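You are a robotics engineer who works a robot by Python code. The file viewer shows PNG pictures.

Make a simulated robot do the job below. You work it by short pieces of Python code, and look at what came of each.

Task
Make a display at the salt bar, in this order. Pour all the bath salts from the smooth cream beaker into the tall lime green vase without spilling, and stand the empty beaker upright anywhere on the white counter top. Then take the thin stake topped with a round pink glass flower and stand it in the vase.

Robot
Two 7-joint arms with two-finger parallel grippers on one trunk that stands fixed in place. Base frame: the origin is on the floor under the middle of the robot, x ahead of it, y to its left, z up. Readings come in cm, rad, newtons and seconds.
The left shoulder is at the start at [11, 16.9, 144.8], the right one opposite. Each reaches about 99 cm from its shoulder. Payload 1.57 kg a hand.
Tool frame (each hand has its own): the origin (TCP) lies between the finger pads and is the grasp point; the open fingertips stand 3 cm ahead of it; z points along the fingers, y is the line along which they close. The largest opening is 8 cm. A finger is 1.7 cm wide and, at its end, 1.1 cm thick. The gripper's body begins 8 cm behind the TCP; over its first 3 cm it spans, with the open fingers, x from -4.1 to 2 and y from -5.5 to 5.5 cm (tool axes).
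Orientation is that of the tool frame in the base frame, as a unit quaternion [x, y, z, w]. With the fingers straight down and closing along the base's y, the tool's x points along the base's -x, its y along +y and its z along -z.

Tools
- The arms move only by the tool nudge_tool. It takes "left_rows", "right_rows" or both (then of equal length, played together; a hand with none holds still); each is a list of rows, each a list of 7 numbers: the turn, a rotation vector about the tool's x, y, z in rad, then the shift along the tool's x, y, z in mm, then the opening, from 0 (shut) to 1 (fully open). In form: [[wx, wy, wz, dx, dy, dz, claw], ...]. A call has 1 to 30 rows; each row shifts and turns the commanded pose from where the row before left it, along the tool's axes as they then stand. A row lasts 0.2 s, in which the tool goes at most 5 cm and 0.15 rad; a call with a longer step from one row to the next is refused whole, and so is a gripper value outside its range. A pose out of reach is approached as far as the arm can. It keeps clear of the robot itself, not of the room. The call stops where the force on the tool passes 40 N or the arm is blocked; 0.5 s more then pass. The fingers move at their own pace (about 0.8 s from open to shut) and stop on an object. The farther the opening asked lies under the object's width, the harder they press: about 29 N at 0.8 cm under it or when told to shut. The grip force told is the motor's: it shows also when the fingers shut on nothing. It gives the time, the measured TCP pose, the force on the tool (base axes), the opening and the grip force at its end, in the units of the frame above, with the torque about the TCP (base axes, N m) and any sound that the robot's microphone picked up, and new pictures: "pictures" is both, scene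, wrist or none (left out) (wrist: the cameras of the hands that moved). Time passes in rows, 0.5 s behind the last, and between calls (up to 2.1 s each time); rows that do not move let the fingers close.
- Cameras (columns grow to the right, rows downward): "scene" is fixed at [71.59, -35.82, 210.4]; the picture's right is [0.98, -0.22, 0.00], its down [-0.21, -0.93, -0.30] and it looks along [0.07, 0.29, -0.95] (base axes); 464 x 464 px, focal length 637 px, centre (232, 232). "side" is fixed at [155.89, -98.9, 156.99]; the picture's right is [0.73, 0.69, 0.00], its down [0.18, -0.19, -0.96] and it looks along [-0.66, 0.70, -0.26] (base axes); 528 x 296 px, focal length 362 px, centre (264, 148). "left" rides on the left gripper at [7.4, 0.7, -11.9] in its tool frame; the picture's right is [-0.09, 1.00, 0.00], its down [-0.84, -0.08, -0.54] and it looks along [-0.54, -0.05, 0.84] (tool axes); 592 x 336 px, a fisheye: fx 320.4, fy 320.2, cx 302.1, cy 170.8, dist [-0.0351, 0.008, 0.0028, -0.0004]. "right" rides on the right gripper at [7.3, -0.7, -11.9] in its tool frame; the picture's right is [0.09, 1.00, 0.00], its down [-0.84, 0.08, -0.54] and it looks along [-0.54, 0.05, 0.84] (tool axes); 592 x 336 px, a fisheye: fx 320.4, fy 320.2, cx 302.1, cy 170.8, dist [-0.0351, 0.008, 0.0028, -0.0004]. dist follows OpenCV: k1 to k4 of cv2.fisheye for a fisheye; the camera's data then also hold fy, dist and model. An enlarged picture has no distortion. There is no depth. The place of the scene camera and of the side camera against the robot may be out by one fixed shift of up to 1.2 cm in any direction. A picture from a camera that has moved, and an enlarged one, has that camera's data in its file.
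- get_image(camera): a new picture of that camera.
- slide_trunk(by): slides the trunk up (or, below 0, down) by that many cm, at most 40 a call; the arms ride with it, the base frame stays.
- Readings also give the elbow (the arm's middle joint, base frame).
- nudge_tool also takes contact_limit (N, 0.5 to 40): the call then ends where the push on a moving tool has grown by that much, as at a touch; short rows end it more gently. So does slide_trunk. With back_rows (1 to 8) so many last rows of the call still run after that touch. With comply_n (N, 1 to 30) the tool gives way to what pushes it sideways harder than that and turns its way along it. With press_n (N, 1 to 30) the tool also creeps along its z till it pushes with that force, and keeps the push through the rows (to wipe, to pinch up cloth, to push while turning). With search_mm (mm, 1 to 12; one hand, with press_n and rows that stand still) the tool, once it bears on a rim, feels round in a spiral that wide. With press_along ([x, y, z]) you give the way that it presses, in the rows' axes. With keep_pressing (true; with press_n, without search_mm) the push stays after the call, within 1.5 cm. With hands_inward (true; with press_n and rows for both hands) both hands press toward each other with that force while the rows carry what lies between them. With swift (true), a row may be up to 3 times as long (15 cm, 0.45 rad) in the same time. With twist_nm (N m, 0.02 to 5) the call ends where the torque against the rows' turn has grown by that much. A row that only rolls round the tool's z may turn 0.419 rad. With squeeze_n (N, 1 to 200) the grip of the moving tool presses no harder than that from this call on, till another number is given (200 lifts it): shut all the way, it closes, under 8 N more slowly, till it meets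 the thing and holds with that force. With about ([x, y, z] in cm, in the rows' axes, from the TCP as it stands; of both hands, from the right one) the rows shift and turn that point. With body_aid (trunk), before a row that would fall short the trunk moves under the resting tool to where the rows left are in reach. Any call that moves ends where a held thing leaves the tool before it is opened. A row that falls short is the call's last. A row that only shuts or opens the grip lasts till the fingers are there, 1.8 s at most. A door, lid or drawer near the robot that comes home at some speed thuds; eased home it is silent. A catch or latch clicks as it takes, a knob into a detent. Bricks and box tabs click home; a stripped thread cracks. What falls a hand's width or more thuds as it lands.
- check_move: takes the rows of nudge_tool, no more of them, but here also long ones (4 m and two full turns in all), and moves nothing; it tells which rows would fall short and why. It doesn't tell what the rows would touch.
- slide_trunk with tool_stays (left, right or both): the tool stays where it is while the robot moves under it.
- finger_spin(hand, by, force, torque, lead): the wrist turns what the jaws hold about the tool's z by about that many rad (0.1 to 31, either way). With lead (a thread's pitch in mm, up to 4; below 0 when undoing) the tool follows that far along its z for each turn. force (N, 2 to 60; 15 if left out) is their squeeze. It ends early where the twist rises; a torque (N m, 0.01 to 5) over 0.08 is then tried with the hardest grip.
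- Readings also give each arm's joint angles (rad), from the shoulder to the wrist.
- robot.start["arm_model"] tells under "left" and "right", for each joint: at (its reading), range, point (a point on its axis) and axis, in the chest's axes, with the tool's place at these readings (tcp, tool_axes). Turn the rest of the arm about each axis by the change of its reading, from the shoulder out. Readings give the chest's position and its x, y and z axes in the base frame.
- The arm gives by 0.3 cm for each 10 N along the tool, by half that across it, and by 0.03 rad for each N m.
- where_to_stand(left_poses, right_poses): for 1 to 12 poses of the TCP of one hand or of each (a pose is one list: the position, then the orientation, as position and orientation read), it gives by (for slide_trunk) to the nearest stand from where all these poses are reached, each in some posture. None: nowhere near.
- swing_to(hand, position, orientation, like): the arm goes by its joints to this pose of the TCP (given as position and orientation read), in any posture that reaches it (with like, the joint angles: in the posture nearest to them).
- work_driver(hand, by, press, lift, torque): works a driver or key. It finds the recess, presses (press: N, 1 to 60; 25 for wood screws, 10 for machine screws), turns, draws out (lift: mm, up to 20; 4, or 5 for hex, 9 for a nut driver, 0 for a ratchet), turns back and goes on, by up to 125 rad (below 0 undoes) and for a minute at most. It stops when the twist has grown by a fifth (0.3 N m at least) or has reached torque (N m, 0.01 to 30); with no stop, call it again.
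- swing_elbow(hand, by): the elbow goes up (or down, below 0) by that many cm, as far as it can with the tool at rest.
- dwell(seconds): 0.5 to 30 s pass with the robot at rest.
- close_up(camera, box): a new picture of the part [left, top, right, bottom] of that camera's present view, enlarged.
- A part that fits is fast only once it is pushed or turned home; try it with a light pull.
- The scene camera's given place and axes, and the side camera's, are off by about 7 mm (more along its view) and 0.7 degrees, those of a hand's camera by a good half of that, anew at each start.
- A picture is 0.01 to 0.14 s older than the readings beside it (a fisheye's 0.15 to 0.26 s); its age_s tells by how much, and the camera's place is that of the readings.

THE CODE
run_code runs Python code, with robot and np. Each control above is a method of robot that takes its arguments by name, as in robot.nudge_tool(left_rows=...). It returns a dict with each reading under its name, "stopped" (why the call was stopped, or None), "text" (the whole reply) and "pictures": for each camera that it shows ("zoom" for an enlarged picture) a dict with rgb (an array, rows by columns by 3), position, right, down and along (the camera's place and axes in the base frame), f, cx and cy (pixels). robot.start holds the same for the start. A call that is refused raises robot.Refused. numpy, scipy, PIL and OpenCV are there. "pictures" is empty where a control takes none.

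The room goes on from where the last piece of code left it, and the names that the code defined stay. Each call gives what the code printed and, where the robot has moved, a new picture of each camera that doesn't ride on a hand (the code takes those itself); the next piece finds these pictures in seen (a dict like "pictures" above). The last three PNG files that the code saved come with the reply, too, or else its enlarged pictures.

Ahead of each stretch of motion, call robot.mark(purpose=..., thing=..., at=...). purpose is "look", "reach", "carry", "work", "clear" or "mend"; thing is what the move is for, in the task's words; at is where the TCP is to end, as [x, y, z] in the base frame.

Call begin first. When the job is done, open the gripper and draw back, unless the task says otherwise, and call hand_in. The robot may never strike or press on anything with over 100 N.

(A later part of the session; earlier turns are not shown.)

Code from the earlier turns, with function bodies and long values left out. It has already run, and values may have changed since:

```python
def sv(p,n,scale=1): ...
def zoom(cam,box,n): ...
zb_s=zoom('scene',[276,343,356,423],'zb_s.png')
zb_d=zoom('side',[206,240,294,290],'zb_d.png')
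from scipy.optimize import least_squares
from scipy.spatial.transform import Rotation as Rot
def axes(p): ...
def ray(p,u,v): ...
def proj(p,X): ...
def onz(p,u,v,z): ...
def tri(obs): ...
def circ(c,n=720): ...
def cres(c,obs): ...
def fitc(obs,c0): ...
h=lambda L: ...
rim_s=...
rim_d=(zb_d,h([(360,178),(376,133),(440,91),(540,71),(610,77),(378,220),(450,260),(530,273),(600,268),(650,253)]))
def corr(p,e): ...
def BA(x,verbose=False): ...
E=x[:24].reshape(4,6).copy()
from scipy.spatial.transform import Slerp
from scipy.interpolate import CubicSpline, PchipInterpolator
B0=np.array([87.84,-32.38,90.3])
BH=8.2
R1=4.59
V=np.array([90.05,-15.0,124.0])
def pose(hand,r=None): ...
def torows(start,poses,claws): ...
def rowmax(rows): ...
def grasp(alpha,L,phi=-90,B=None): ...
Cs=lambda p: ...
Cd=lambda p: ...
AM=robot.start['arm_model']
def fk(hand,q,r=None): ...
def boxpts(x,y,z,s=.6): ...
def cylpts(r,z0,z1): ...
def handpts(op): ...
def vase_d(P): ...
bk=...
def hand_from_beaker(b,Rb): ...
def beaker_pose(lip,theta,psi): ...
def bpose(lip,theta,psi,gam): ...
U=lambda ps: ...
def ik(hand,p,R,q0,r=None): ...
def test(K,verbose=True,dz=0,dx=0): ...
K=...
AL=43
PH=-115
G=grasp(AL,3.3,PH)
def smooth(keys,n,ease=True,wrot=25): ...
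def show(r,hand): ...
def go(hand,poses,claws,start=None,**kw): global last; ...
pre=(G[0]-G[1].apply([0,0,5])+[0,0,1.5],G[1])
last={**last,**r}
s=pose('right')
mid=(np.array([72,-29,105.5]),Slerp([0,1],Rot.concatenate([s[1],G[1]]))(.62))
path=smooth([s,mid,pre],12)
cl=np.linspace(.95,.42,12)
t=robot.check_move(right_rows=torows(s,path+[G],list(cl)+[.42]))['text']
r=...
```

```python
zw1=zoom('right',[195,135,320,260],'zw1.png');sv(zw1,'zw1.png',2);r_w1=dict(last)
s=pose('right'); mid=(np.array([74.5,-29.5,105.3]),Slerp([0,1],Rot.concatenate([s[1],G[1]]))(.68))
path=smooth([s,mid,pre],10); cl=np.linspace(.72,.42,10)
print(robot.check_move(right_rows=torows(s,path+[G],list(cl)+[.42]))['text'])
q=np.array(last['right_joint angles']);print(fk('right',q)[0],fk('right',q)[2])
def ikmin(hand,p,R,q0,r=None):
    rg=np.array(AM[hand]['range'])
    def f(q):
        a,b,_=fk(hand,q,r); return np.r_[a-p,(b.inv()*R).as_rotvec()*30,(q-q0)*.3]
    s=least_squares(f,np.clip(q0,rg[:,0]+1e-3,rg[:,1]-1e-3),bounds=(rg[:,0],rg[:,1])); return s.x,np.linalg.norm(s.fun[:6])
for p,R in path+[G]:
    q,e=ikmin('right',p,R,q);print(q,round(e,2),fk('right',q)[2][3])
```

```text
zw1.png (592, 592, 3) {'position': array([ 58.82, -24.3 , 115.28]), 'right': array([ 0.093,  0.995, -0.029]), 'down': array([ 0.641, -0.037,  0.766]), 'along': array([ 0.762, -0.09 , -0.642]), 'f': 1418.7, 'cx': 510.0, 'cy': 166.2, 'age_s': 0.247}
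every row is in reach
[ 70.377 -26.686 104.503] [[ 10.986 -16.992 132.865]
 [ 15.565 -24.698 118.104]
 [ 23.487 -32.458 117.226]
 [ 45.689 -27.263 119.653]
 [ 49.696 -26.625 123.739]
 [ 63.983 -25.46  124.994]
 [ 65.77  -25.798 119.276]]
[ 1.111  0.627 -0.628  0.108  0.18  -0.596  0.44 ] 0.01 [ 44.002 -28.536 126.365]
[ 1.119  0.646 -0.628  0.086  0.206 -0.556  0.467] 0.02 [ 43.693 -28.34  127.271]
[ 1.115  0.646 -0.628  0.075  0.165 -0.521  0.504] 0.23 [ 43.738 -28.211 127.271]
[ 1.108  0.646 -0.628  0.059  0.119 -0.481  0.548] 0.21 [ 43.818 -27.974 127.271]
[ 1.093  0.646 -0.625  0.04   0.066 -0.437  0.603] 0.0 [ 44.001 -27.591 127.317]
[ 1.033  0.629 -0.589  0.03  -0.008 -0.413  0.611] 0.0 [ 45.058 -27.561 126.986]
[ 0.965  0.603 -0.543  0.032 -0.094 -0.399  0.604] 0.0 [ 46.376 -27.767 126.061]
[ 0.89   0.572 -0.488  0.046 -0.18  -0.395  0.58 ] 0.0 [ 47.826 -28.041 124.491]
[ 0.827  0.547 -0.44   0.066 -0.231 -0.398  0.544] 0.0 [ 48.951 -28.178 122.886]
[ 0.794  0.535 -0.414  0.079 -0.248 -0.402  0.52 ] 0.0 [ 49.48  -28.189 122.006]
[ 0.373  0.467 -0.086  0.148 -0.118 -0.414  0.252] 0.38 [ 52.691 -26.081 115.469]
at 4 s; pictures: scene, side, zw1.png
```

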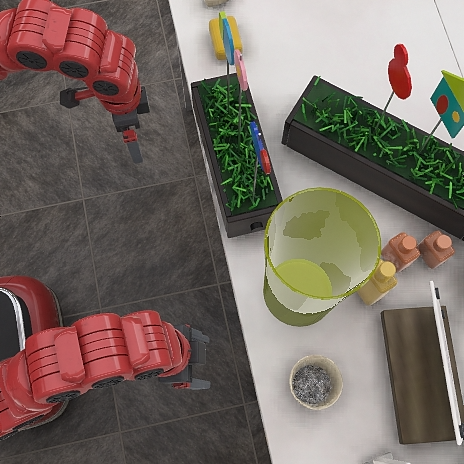

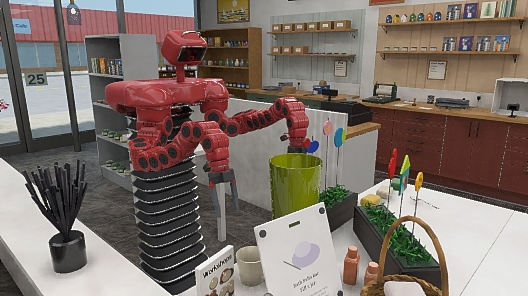

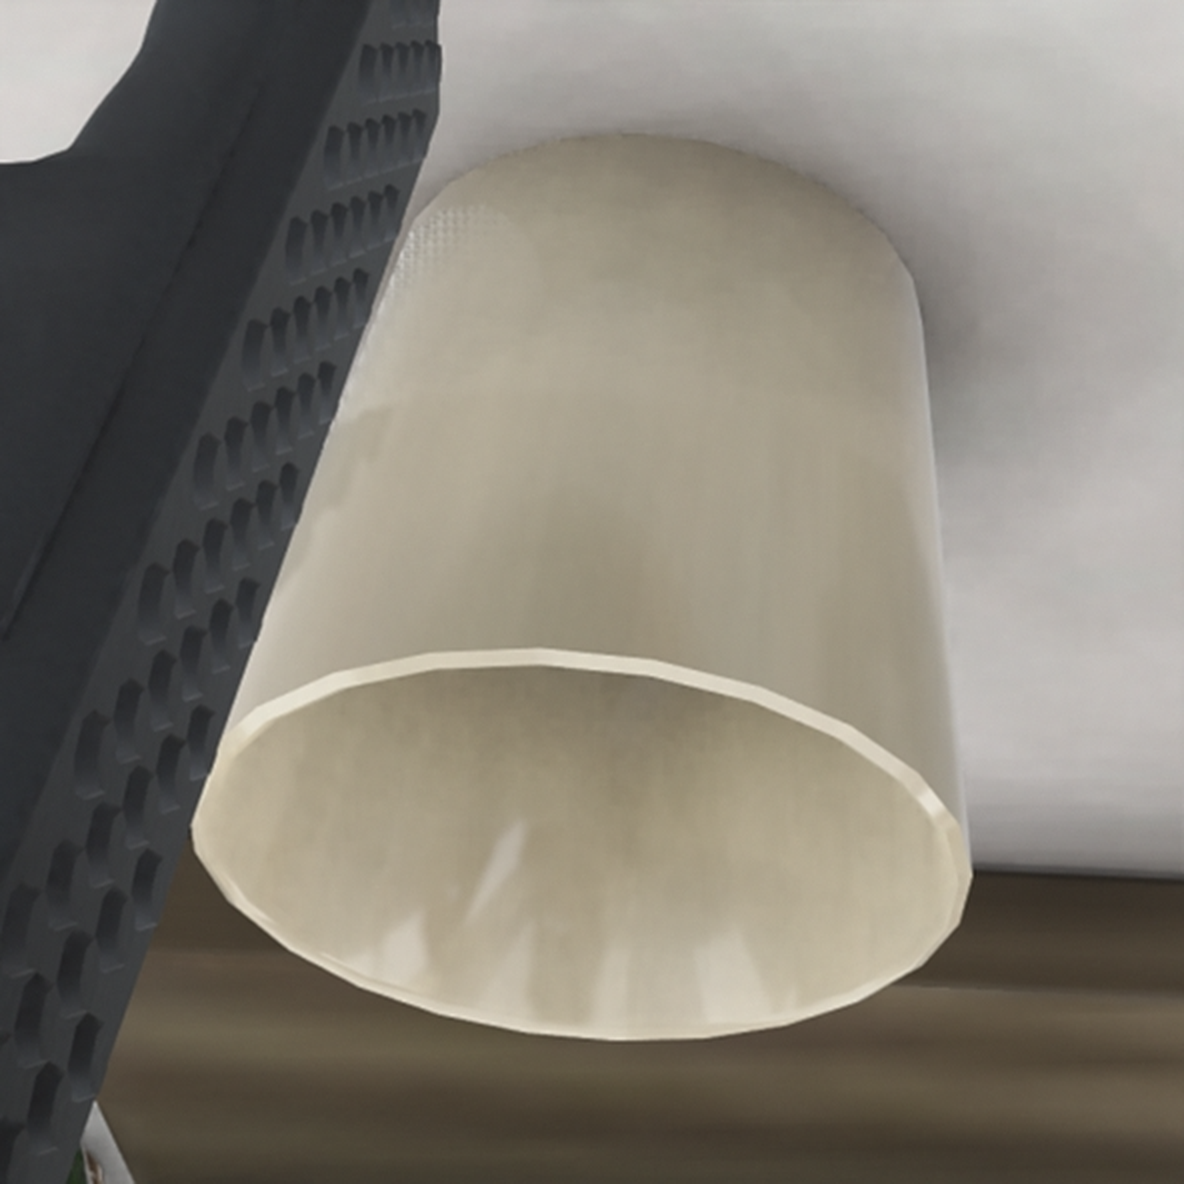

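```python
Rs0={hd:pose(hd,robot.start)[1] for hd in('left','right')}
Et={'left':np.r_[Rs0['left'].inv().apply(E[2,:3]),Rs0['left'].inv().apply(E[2,3:])],'right':np.r_[Rs0['right'].inv().apply(E[3,:3]),Rs0['right'].inv().apply(E[3,3:])]}
def Ch(hand,p,r=None):
    R=pose(hand,r)[1]; return corr(p,np.r_[R.apply(Et[hand][:3]),R.apply(Et[hand][3:])])
rim_w1=(Ch('right',zw1,r_w1),h([(192,828),(222,742),(320,678),(430,654),(540,648),(650,659),(760,686),(850,725),(920,775),(972,876),(925,965),(860,1001),(770,1028),(640,1041),(520,1032),(400,1001),(290,950),(220,890)]))
c,f=fitc([rim_w1,(Cs(zb_s),rim_s[1])],[87.8,-32.4,98.5,4.6]);print(c,f)
c,f=fitc([rim_w1,(Cs(zb_s),rim_s[1]),(Cd(zb_d),rim_d[1])],[87.8,-32.4,98.5,4.6]);print(c,np.abs(f).max())
robot.mark(purpose='reach',thing='smooth cream beaker',at=[float(a) for a in G[0]])
mid=(np.array([75,-29.5,105.0]),Slerp([0,1],Rot.concatenate([s[1],G[1]]))(.62))
path=smooth([s,mid,pre],11); cl=np.linspace(.72,.42,11)
r=go('right',path,cl); w2=robot.get_image(camera='right')['pictures']['right']; sv(w2,'w2.png',2)
zw2=zoom('right',[260,60,450,250],'zw2.png');sv(zw2,'zw2.png',2);r_w2=dict(last)
```

```text
[ 87.866 -32.362  98.544   4.589] [ 0.043  0.064  0.012  0.021  0.004  0.001 -0.007 -0.008 -0.006 -0.003 -0.008  0.017  0.012 -0.007 -0.017  0.006  0.01   0.016  0.018  0.044 -0.007 -0.04
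  0.02  -0.027  0.017  0.049  0.005 -0.028 -0.06  -0.002  0.009 -0.025 -0.045 -0.056]
[ 87.877 -32.363  98.534   4.591] 0.0642230219735486
rows (11, np.float64(0.072), np.float64(21.9))
stopped None t 7.2 chest [0.53, -0.06, 124.26]
  position [82.08, -34.91, 103.56]
  orientation [0.218, 0.904, -0.037, 0.366]
  contact_force [1.0, 0.1, 0.5]
  moment [-0.03, 0.04, -0.01]
  opening 3.4
  grip_force 0.1
  joint angles [0.731, 0.429, -0.391, 0.204, -0.4, -0.475, 0.328]
  elbow [47.73, -26.84, 114.57]
  > right joints allow a turn about the tool's z of: [2.618, -3.665]
  err [-0.157 -0.121  0.104] [ 0.001  0.002 -0.   ]
zw2.png (592, 592, 3) {'position': array([ 69.6 , -30.16, 107.22]), 'right': array([0.361, 0.932, 0.03 ]), 'down': array([ 0.216, -0.115,  0.97 ]), 'along': array([ 0.907, -0.344, -0.243]), 'f': 881.6, 'cx': 124.1, 'cy': 348.8, 'age_s': 0.242}
at 7 s; pictures: scene, side, w2.png, zw2.png
```

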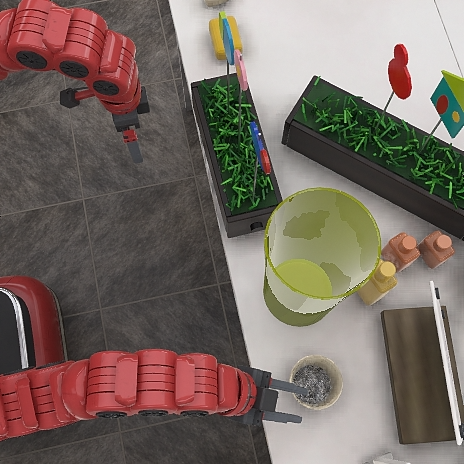

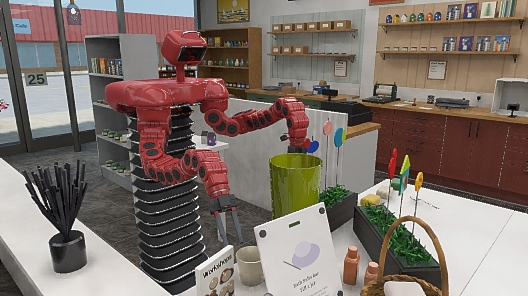

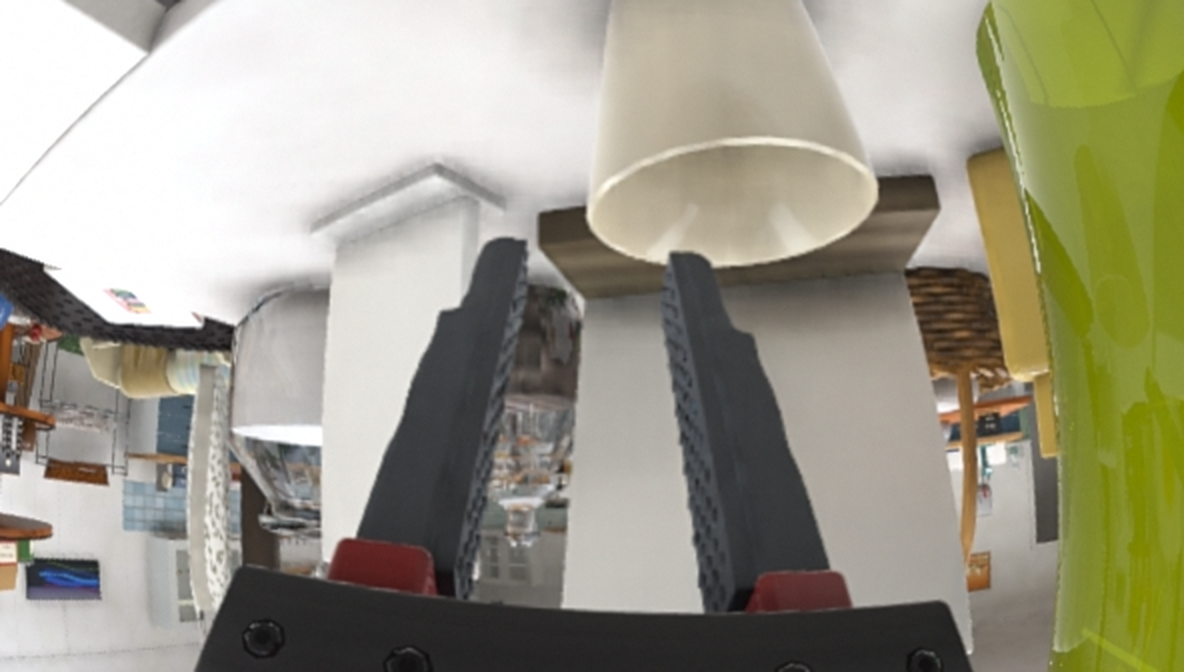

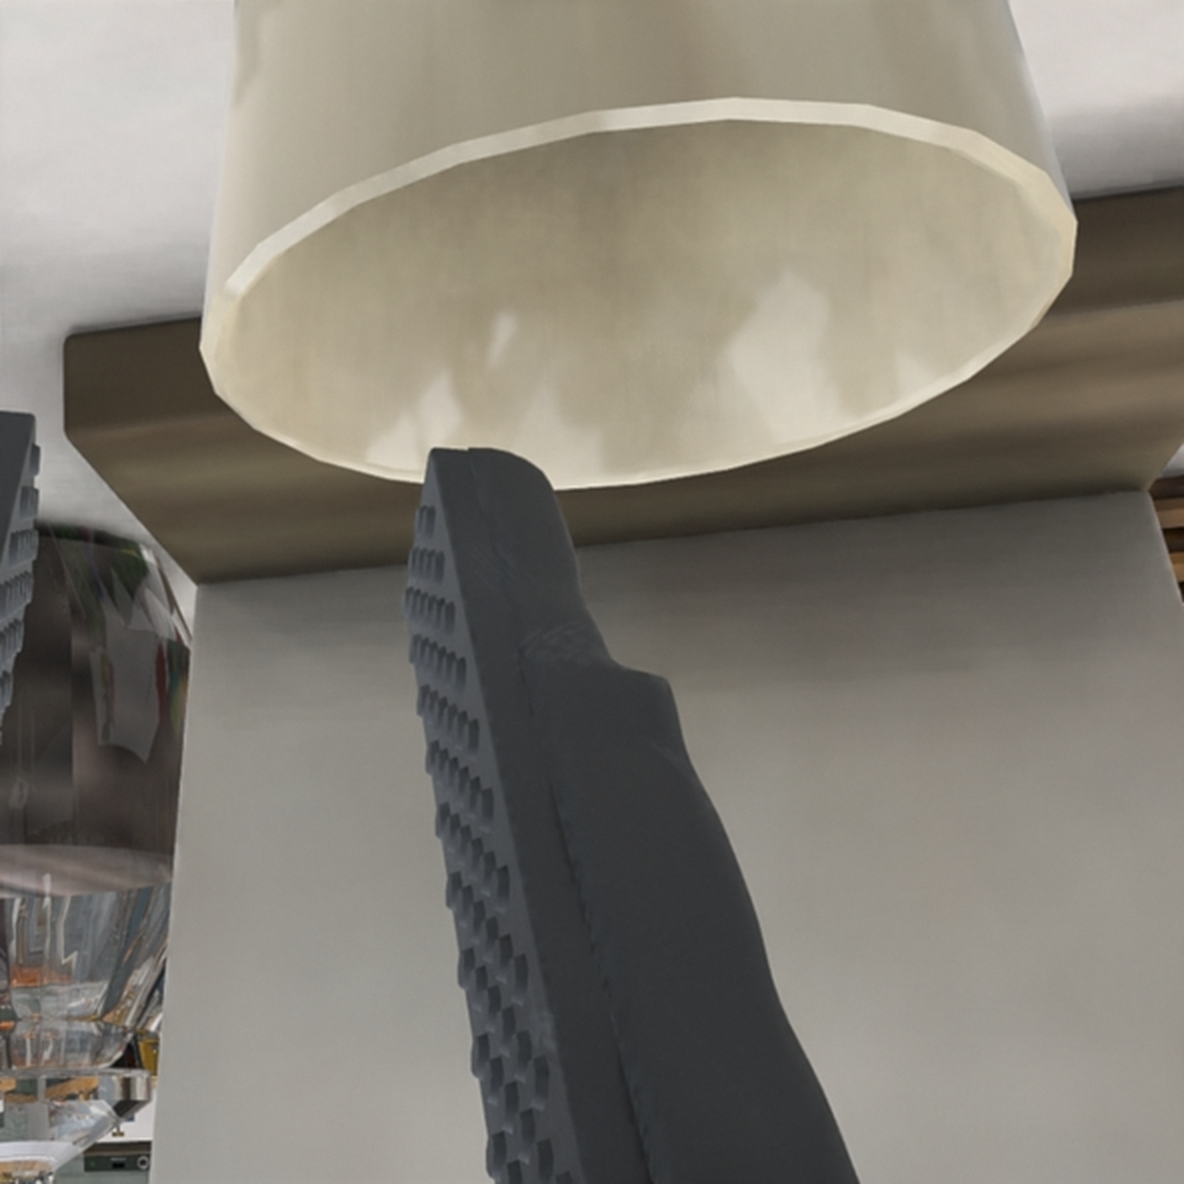

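```python
rim_w2=(Ch('right',zw2,r_w2),h([(200,348),(226,283),(258,244),(340,192),(455,145),(595,111),(735,98),(868,105),(975,131),(1045,172),(1077,222),(1072,276),(1035,330),(970,378),(885,420),(790,452),(685,476),(580,489),(390,477),(310,457),(250,428),(214,392)]))
c,f=fitc([rim_w1,rim_w2,(Cs(zb_s),rim_s[1])],[87.8,-32.4,98.5,4.6]);print(c,f)
if np.linalg.norm(c[:2]-B0[:2])<.4:
    B0=np.array([c[0],c[1],c[2]-BH]);G=grasp(AL,3.4,PH)
    robot.mark(purpose='reach',thing='smooth cream beaker',at=[float(a) for a in G[0]])
    r=go('right',smooth([pose('right'),G],7),np.linspace(.4,.28,7),contact_limit=6)
    w3=robot.get_image(camera='right')['pictures']['right']; sv(w3,'w3.png',2)
    z=zoom('scene',[266,338,366,438],'z.png');sv(z,'z.png',2)
```

```text
[ 87.848 -32.319  98.641   4.587] [ 0.035 -0.006 -0.073 -0.063 -0.077 -0.074 -0.073 -0.061 -0.039  0.031  0.073  0.099  0.091  0.067  0.053  0.07   0.063  0.049  0.051  0.105  0.069  0.089
  0.085  0.07   0.063  0.045  0.014 -0.025 -0.078 -0.099 -0.102 -0.073 -0.059 -0.048 -0.052 -0.059 -0.012 -0.013 -0.012  0.015  0.033  0.078  0.04   0.013
  0.07   0.015  0.046  0.054 -0.01  -0.061 -0.105 -0.053 -0.038 -0.062 -0.069 -0.061]
rows (7, np.float64(0.0), np.float64(10.9))
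stopped None t 10.6 chest [0.54, -0.06, 124.26]
  position [85.61, -35.83, 98.4]
  orientation [0.217, 0.903, -0.037, 0.369]
  contact_force [-0.9, -0.2, -0.1]
  moment [-0.03, 0.01, 0.01]
  opening 2.15
  grip_force 0.1
  joint angles [0.641, 0.48, -0.293, 0.086, -0.281, -0.356, 0.429]
  elbow [49.56, -28.2, 115.0]
  > right joints allow a turn about the tool's z of: [2.793, -3.491]
  err [0.093 0.03  0.016] [-0.001 -0.005 -0.001]
z.png (464, 464, 3) {'position': array([ 71.59, -35.82, 210.4 ]), 'right': array([ 0.976, -0.22 ,  0.   ]), 'down': array([-0.21, -0.93, -0.3 ]), 'along': array([ 0.066,  0.293, -0.954]), 'f': 2957.6, 'cx': -157.8, 'cy': -491.8, 'age_s': 0.125}
at 11 s; pictures: scene, side, w3.png, z.png
```

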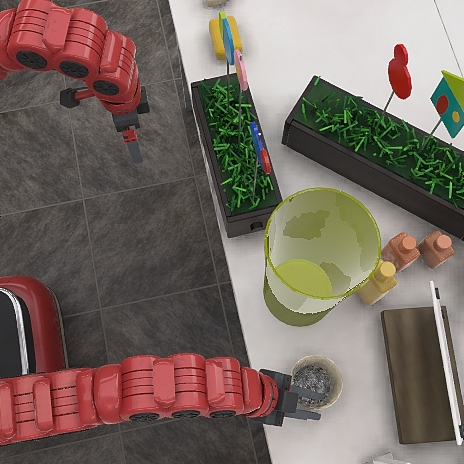

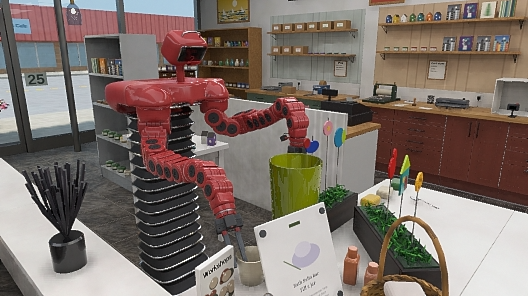

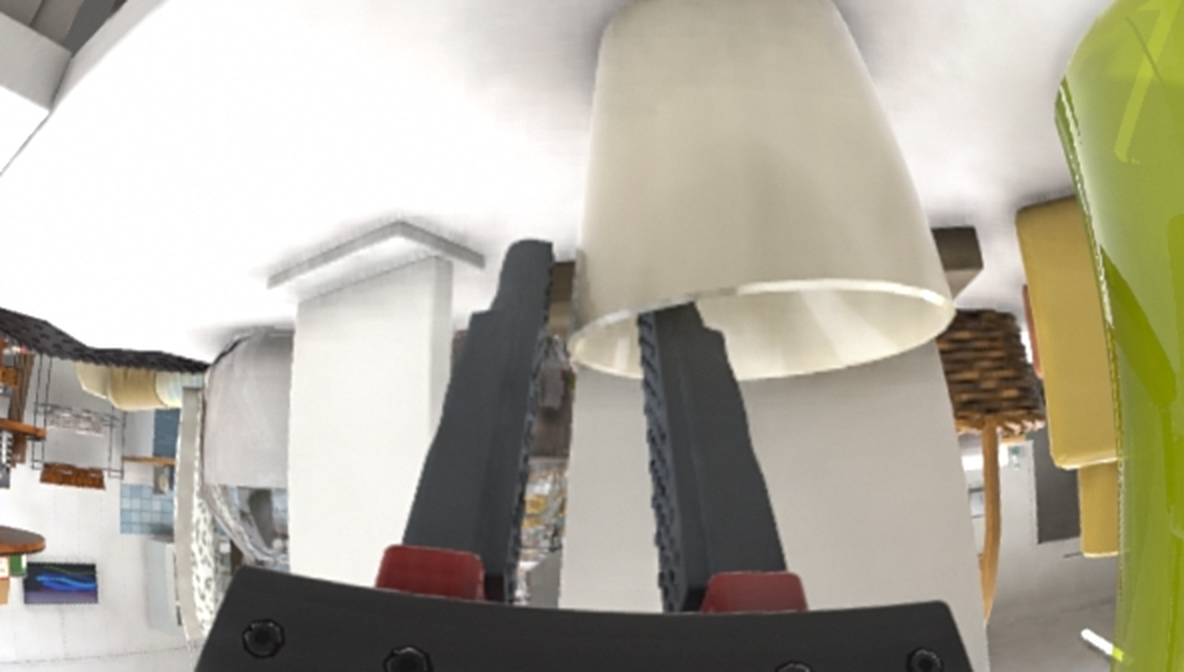

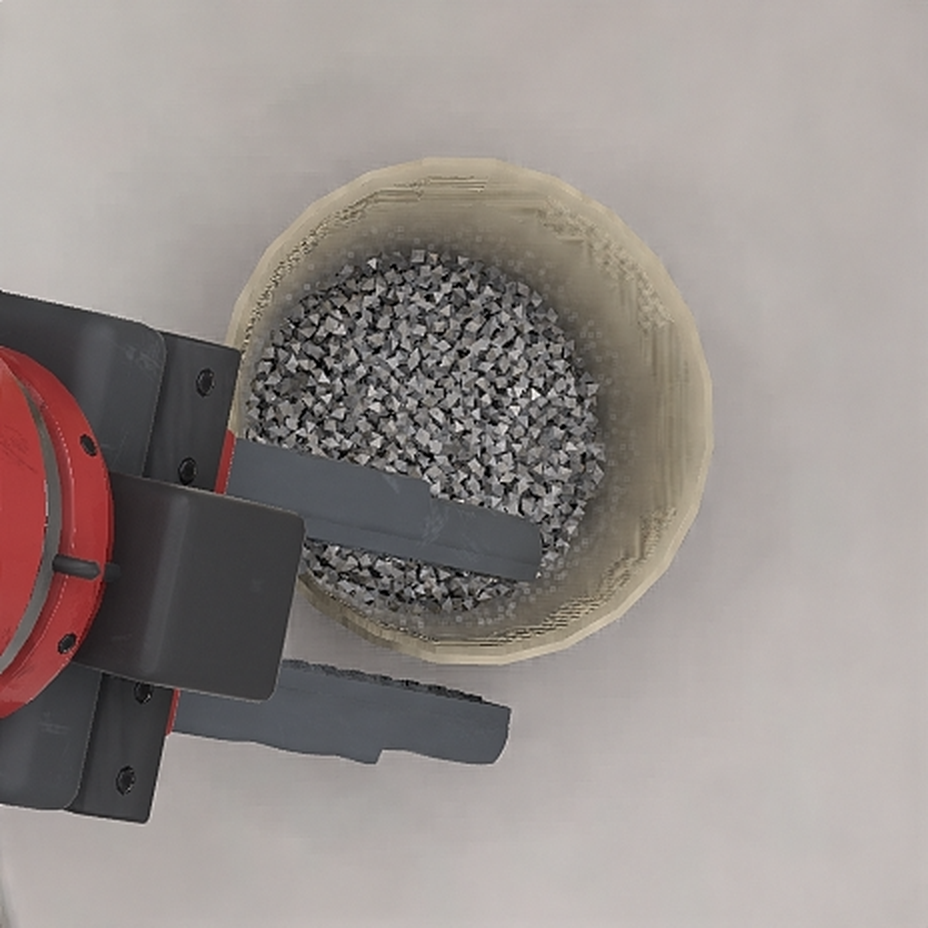

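```python
def still(hand,claws,**kw):
    global last
    r=robot.nudge_tool(**{hand+'_rows':[[0,0,0,0,0,0,float(c)] for c in claws]},**kw); last={**last,**r}; show(r,hand); return r
robot.mark(purpose='reach',thing='smooth cream beaker',at=[float(a) for a in G[0]])
r=still('right',[0,0,0]); r_g=dict(last)
w4=robot.get_image(camera='right')['pictures']['right']; sv(w4,'w4.png',2)
z=zoom('scene',[266,338,366,438],'z.png');sv(z,'z.png',2)
```

```text
stopped None t 11.6 chest [0.53, -0.06, 124.26]
  position [85.6, -35.78, 98.43]
  orientation [0.219, 0.902, -0.036, 0.37]
  contact_force [0.8, -0.5, 0.6]
  moment [0.08, -0.09, -0.06]
  opening 0.74
  grip_force 28.7
  joint angles [0.642, 0.478, -0.295, 0.087, -0.279, -0.356, 0.429]
  elbow [49.56, -28.2, 115.0]
  > right joints allow a turn about the tool's z of: [2.793, -3.491]
z.png (464, 464, 3) {'position': array([ 71.59, -35.82, 210.4 ]), 'right': array([ 0.976, -0.22 ,  0.   ]), 'down': array([-0.21, -0.93, -0.3 ]), 'along': array([ 0.066,  0.293, -0.954]), 'f': 2957.6, 'cx': -157.8, 'cy': -491.8, 'age_s': 0.124}
at 12 s; pictures: scene, side, w4.png, z.png
```

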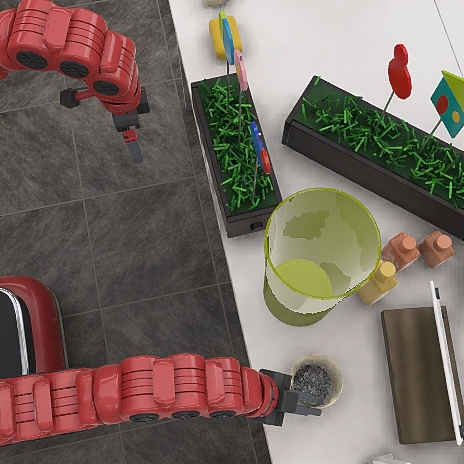

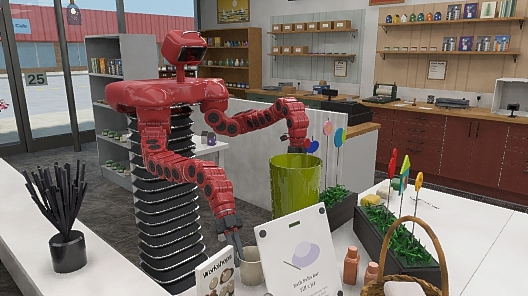

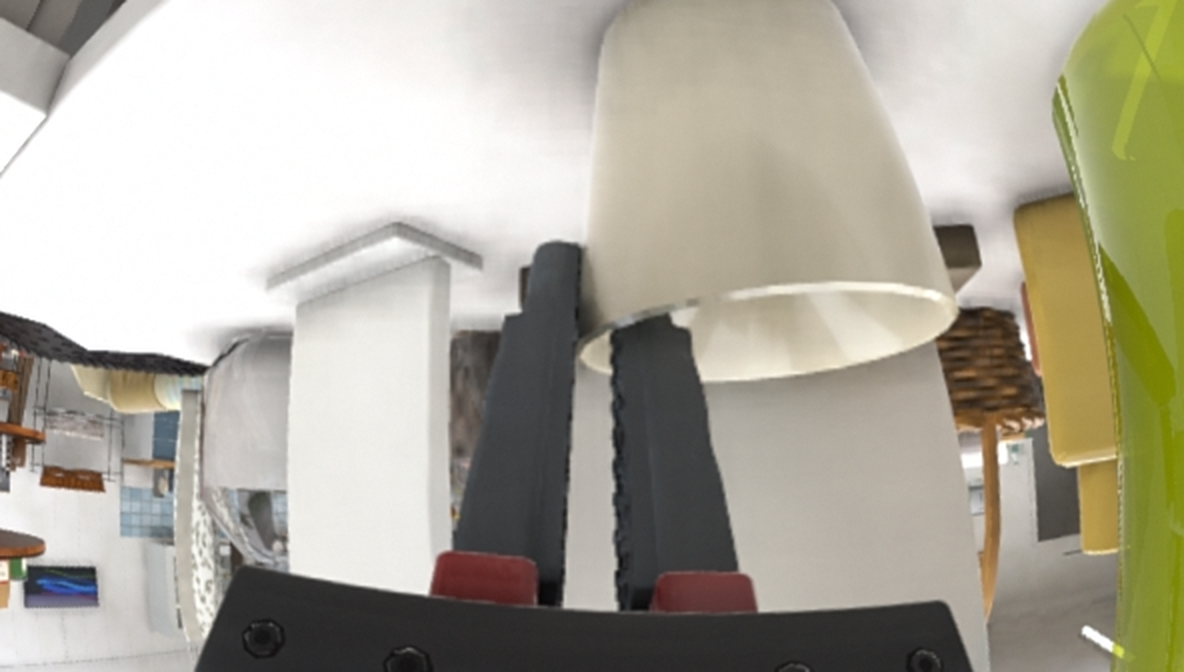

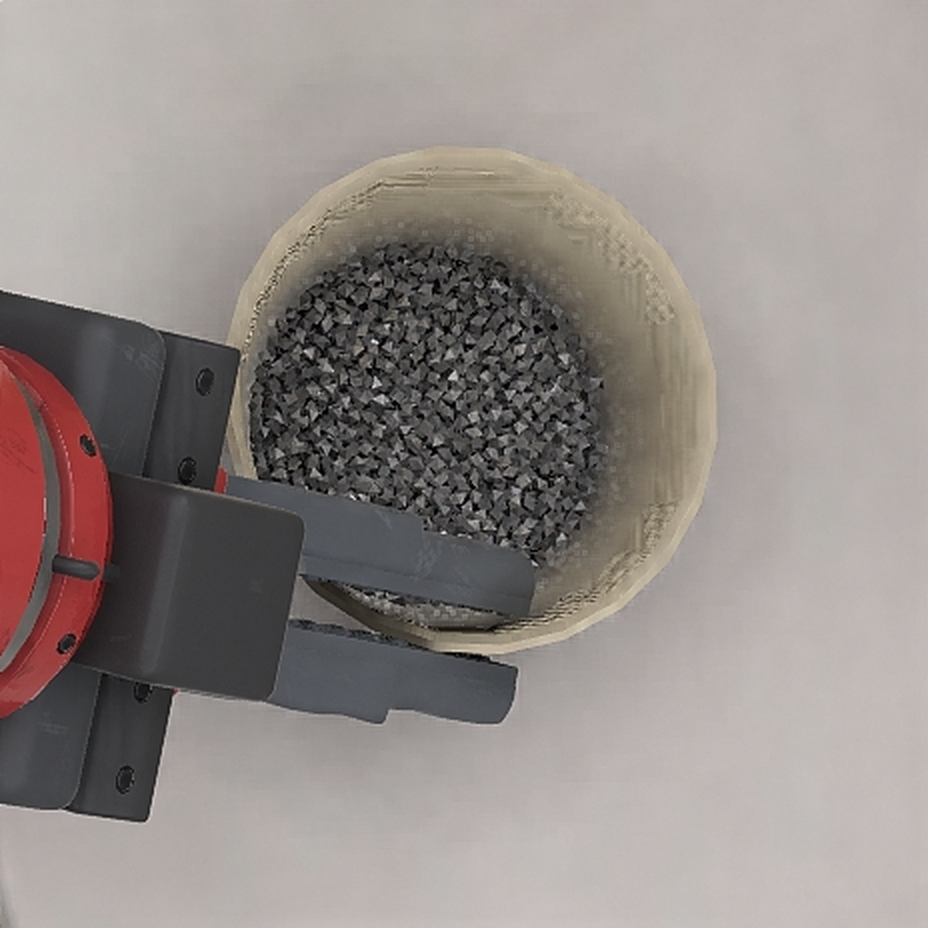

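```python
Gh=pose('right'); B1=B0+[.1,.17,0]
robot.mark(purpose='carry',thing='smooth cream beaker',at=[86,-26,137])
r=go('right',smooth([Gh,(Gh[0]+[-1.2,0,5],Gh[1])],6),0)
w5=robot.get_image(camera='right')['pictures']['right']; sv(w5,'w5.png',2)
z=zoom('side',[196,215,320,285],'z.png');sv(z,'z.png',2)
```

```text
rows (6, np.float64(0.0), np.float64(10.5))
stopped None t 13.4 chest [0.47, 0.06, 124.31]
  position [84.57, -35.69, 103.3]
  orientation [0.217, 0.903, -0.04, 0.369]
  contact_force [-0.4, 0.3, -2.2]
  moment [-0.06, 0.03, 0.03]
  opening 0.79
  grip_force 29.0
  joint angles [0.703, 0.485, -0.34, 0.127, -0.283, -0.419, 0.405]
  elbow [48.96, -28.48, 116.95]
  > right joints allow a turn about the tool's z of: [2.793, -3.491]
  err [ 0.17  0.09 -0.13] [ 0.006  0.001 -0.007]
z.png (296, 528, 3) {'position': array([155.89, -98.9 , 156.99]), 'right': array([0.728, 0.686, 0.   ]), 'down': array([ 0.18 , -0.191, -0.965]), 'along': array([-0.662,  0.702, -0.262]), 'f': 1532.6, 'cx': 289.4, 'cy': -283.3, 'age_s': 0.125}
at 13 s; pictures: scene, side, w5.png, z.png
```

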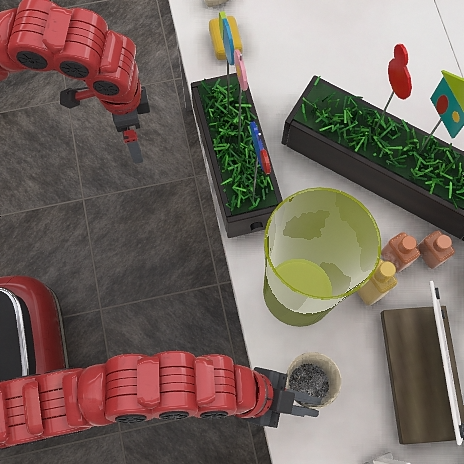

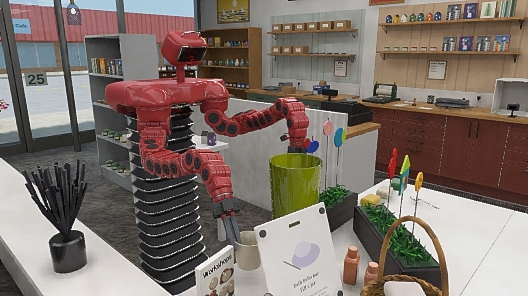

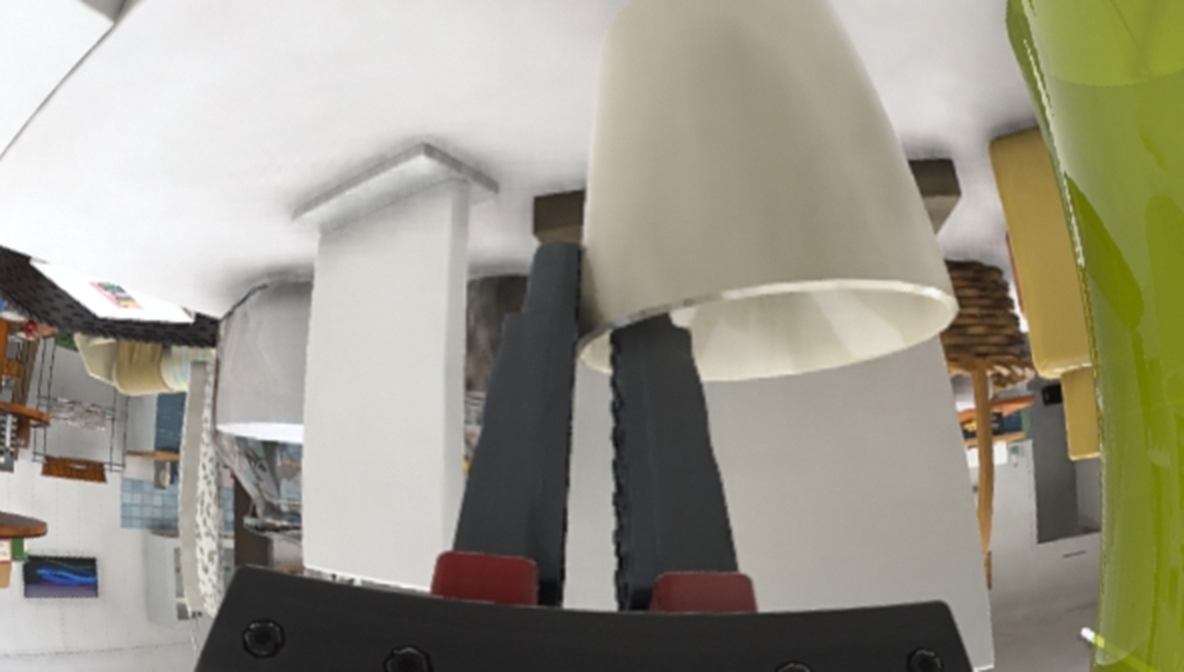

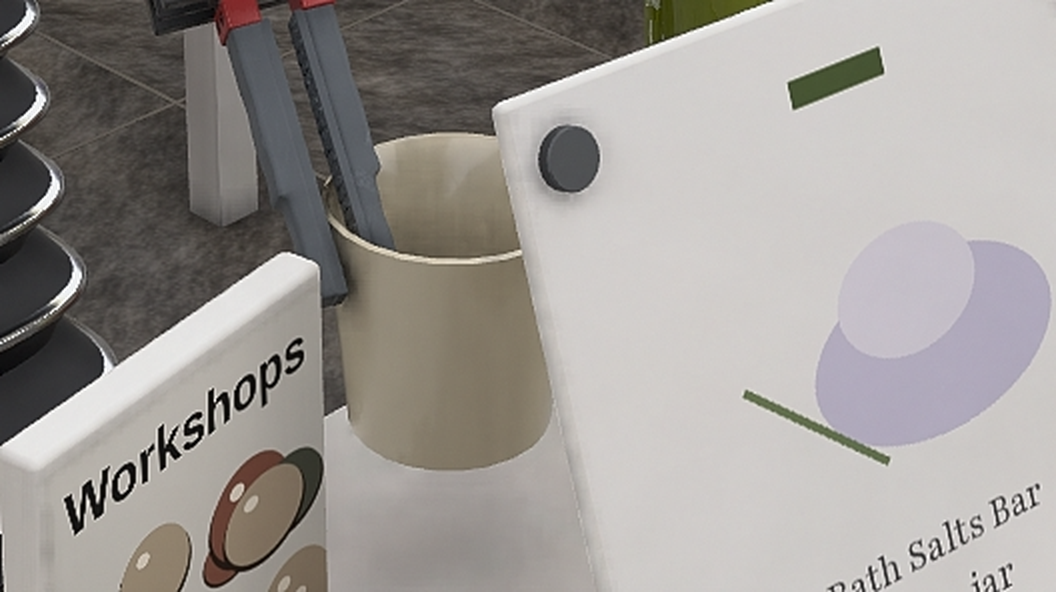

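```python
robot.mark(purpose='carry',thing='smooth cream beaker',at=[86,-26,137])
r=robot.slide_trunk(by=14); last={**last,**r}; show(r,'right')
def hand_from_beaker(b,Rb): return b+Rb.apply(Gh[0]-B1),Rb*Gh[1]
def beaker_from_hand(p,R):
    Rb=R*Gh[1].inv(); return p-Rb.apply(Gh[0]-B1),Rb
def lipof(p,R):
    b,Rb=beaker_from_hand(p,R); a=Rb.apply([0,0,1]); d=np.array([0,0,-1.])+a*a[2]; d/=np.linalg.norm(d)+1e-9
    return b+a*BH+d*R1,np.degrees(np.arccos(np.clip(a[2],-1,1)))
def clear(path):
    for p,R in path:
        b,Rb=beaker_from_hand(p,R); l,t=lipof(p,R)
        print(p,'tilt %.0f'%t,'lip',(l-V).round(1),'hand %.1f cup %.1f'%(vase_d(p+R.apply(handpts(.8))),vase_d(b+Rb.apply(bk))))
K=[(10,125,0,[-7,-11.5,9.5]),(26,125,3,[-3.5,-3.5,10.5]),(45,125,10,[-1.2,-1.8,8.5]),(70,125,28,[0,-1.5,5.3]),(90,125,45,[.5,-1.3,3.0]),(110,125,60,[.5,-1.3,2.2]),(125,125,68,[.5,-1.3,2.7]),(140,125,72,[.5,-1.3,4.5])]
KP=[hand_from_beaker(*bpose(V+off,th,ps,ga)) for th,ps,ga,off in K]
s=pose('right'); path=smooth([s,hand_from_beaker(B1+[-2,0,28],Rot.identity()),KP[0],KP[1]],18)
clear(path)
print(robot.check_move(right_rows=torows(s,path+KP[2:],0))['text'])
w5=robot.get_image(camera='right')['pictures']['right']; sv(w5,'w5.png',2)
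```

```text
stopped None t 15.7 chest [0.53, -0.09, 138.23]
  position [84.56, -35.78, 117.22]
  orientation [0.217, 0.903, -0.039, 0.369]
  contact_force [-0.3, -0.3, -2.9]
  moment [-0.09, 0.05, -0.01]
  opening 0.79
  grip_force 28.5
  joint angles [0.707, 0.483, -0.344, 0.127, -0.286, -0.419, 0.405]
  elbow [48.96, -28.22, 130.79]
[ 84.493 -35.78  117.731] tilt 0 lip [ -0.8 -13.3  -6.1] hand 9.0 cup 4.8
[ 84.365 -35.78  118.725] tilt 0 lip [ -0.9 -13.3  -5.1] hand 9.1 cup 4.8
[ 84.184 -35.78  120.181] tilt 0 lip [ -1.1 -13.3  -3.7] hand 9.3 cup 4.7
[ 83.967 -35.78  122.071] tilt 0 lip [ -1.3 -13.3  -1.8] hand 9.8 cup 4.7
[ 83.766 -35.78  124.113] tilt 0 lip [ -1.5 -13.3   0.3] hand 10.6 cup 4.7
[ 83.62  -35.78  126.083] tilt 0 lip [ -1.6 -13.3   2.3] hand 11.5 cup 4.9
[ 83.517 -35.688 128.093] tilt 2 lip [ -6.8 -13.3   4.1] hand 11.9 cup 5.1
[ 83.425 -35.361 130.21 ] tilt 4 lip [ -6.9 -13.    6. ] hand 12.2 cup 5.2
[ 83.353 -34.86  132.178] tilt 6 lip [ -7.  -12.5   7.7] hand 12.6 cup 5.1
[ 83.309 -34.25  133.731] tilt 9 lip [ -7.  -11.9   9. ] hand 12.9 cup 5.0
[ 83.322 -33.569 134.666] tilt 11 lip [ -7.  -11.2   9.7] hand 13.0 cup 4.9
[ 83.563 -32.603 135.403] tilt 14 lip [ -6.7 -10.3  10.1] hand 12.8 cup 4.5
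[ 84.04  -31.327 136.054] tilt 17 lip [-6.2 -9.  10.4] hand 12.4 cup 4.1
[ 84.711 -29.784 136.581] tilt 20 lip [-5.5 -7.6 10.6] hand 12.0 cup 3.6
[ 85.441 -28.209 136.919] tilt 22 lip [-4.8 -6.  10.7] hand 11.5 cup 3.4
[ 86.051 -26.925 137.072] tilt 24 lip [-4.2 -4.8 10.7] hand 11.2 cup 3.3
[ 86.483 -26.023 137.12 ] tilt 25 lip [-3.7 -3.9 10.6] hand 11.0 cup 3.4
[ 86.708 -25.552 137.127] tilt 26 lip [-3.5 -3.5 10.5] hand 10.8 cup 3.4
every row is in reach
at 16 s; pictures: scene, side, w5.png
```

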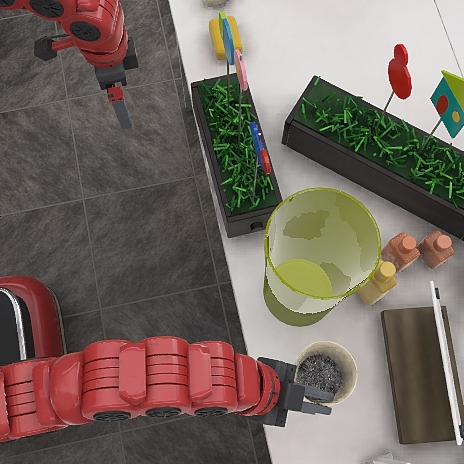

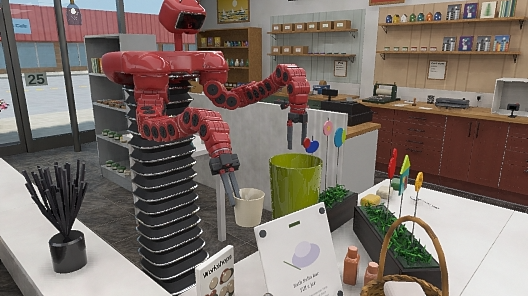

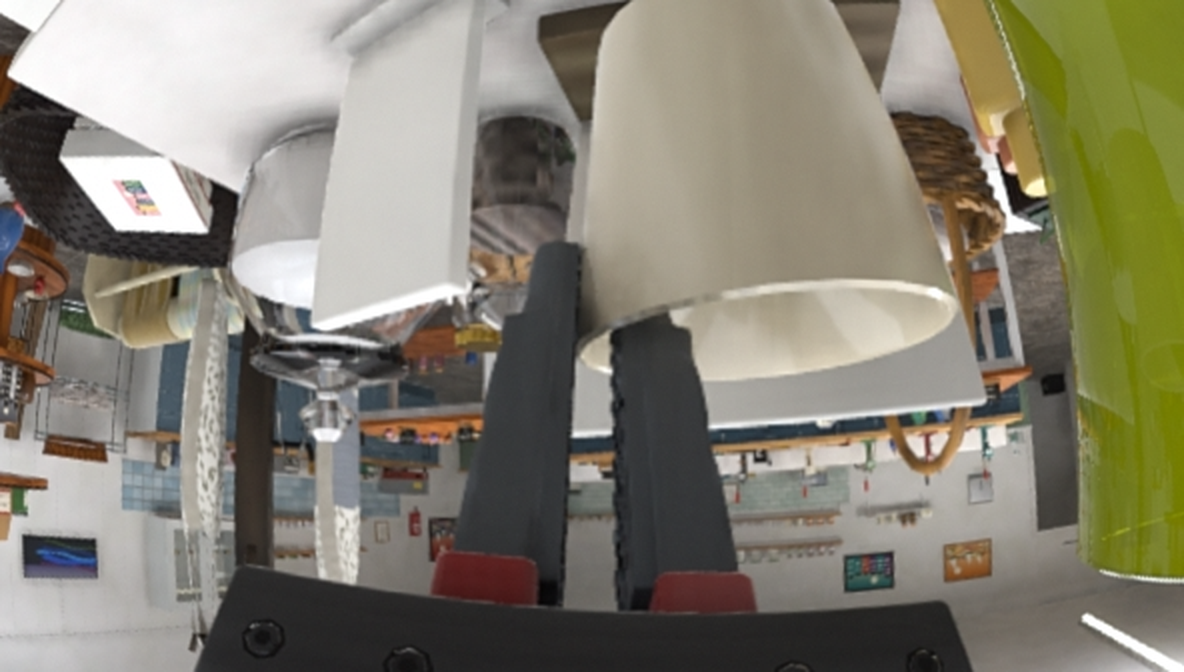

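```python
robot.mark(purpose='carry',thing='smooth cream beaker',at=[float(a) for a in KP[1][0]])
r=go('right',path,0); clear([pose('right')])
w6=robot.get_image(camera='right')['pictures']['right']; sv(w6,'w6.png',2)
z=zoom('side',[200,85,360,185],'z.png');sv(z,'z.png',2)
```

```text
rows (18, np.float64(0.05), np.float64(21.4))
stopped None t 19.9 chest [0.53, -0.0, 138.58]
  position [86.69, -25.63, 137.42]
  orientation [0.127, 0.833, -0.164, 0.513]
  contact_force [-0.3, 0.0, -3.1]
  moment [-0.04, 0.09, 0.0]
  opening 0.79
  grip_force 28.9
  joint angles [0.593, 0.565, -0.438, 0.138, -0.635, -0.436, 0.496]
  elbow [49.36, -18.9, 138.96]
  > right joints allow a turn about the tool's z of: [2.793, -3.665]
  err [-0.018 -0.078  0.293] [-0.005  0.005  0.006]
[ 86.69 -25.63 137.42] tilt 26 lip [-3.6 -3.6 10.9] hand 11.1 cup 3.7
z.png (296, 528, 3) {'position': array([155.89, -98.9 , 156.99]), 'right': array([0.728, 0.686, 0.   ]), 'down': array([ 0.18 , -0.191, -0.965]), 'along': array([-0.662,  0.702, -0.262]), 'f': 1072.8, 'cx': 216.6, 'cy': 186.5, 'age_s': 0.114}
at 20 s; pictures: scene, side, w6.png, z.png
```

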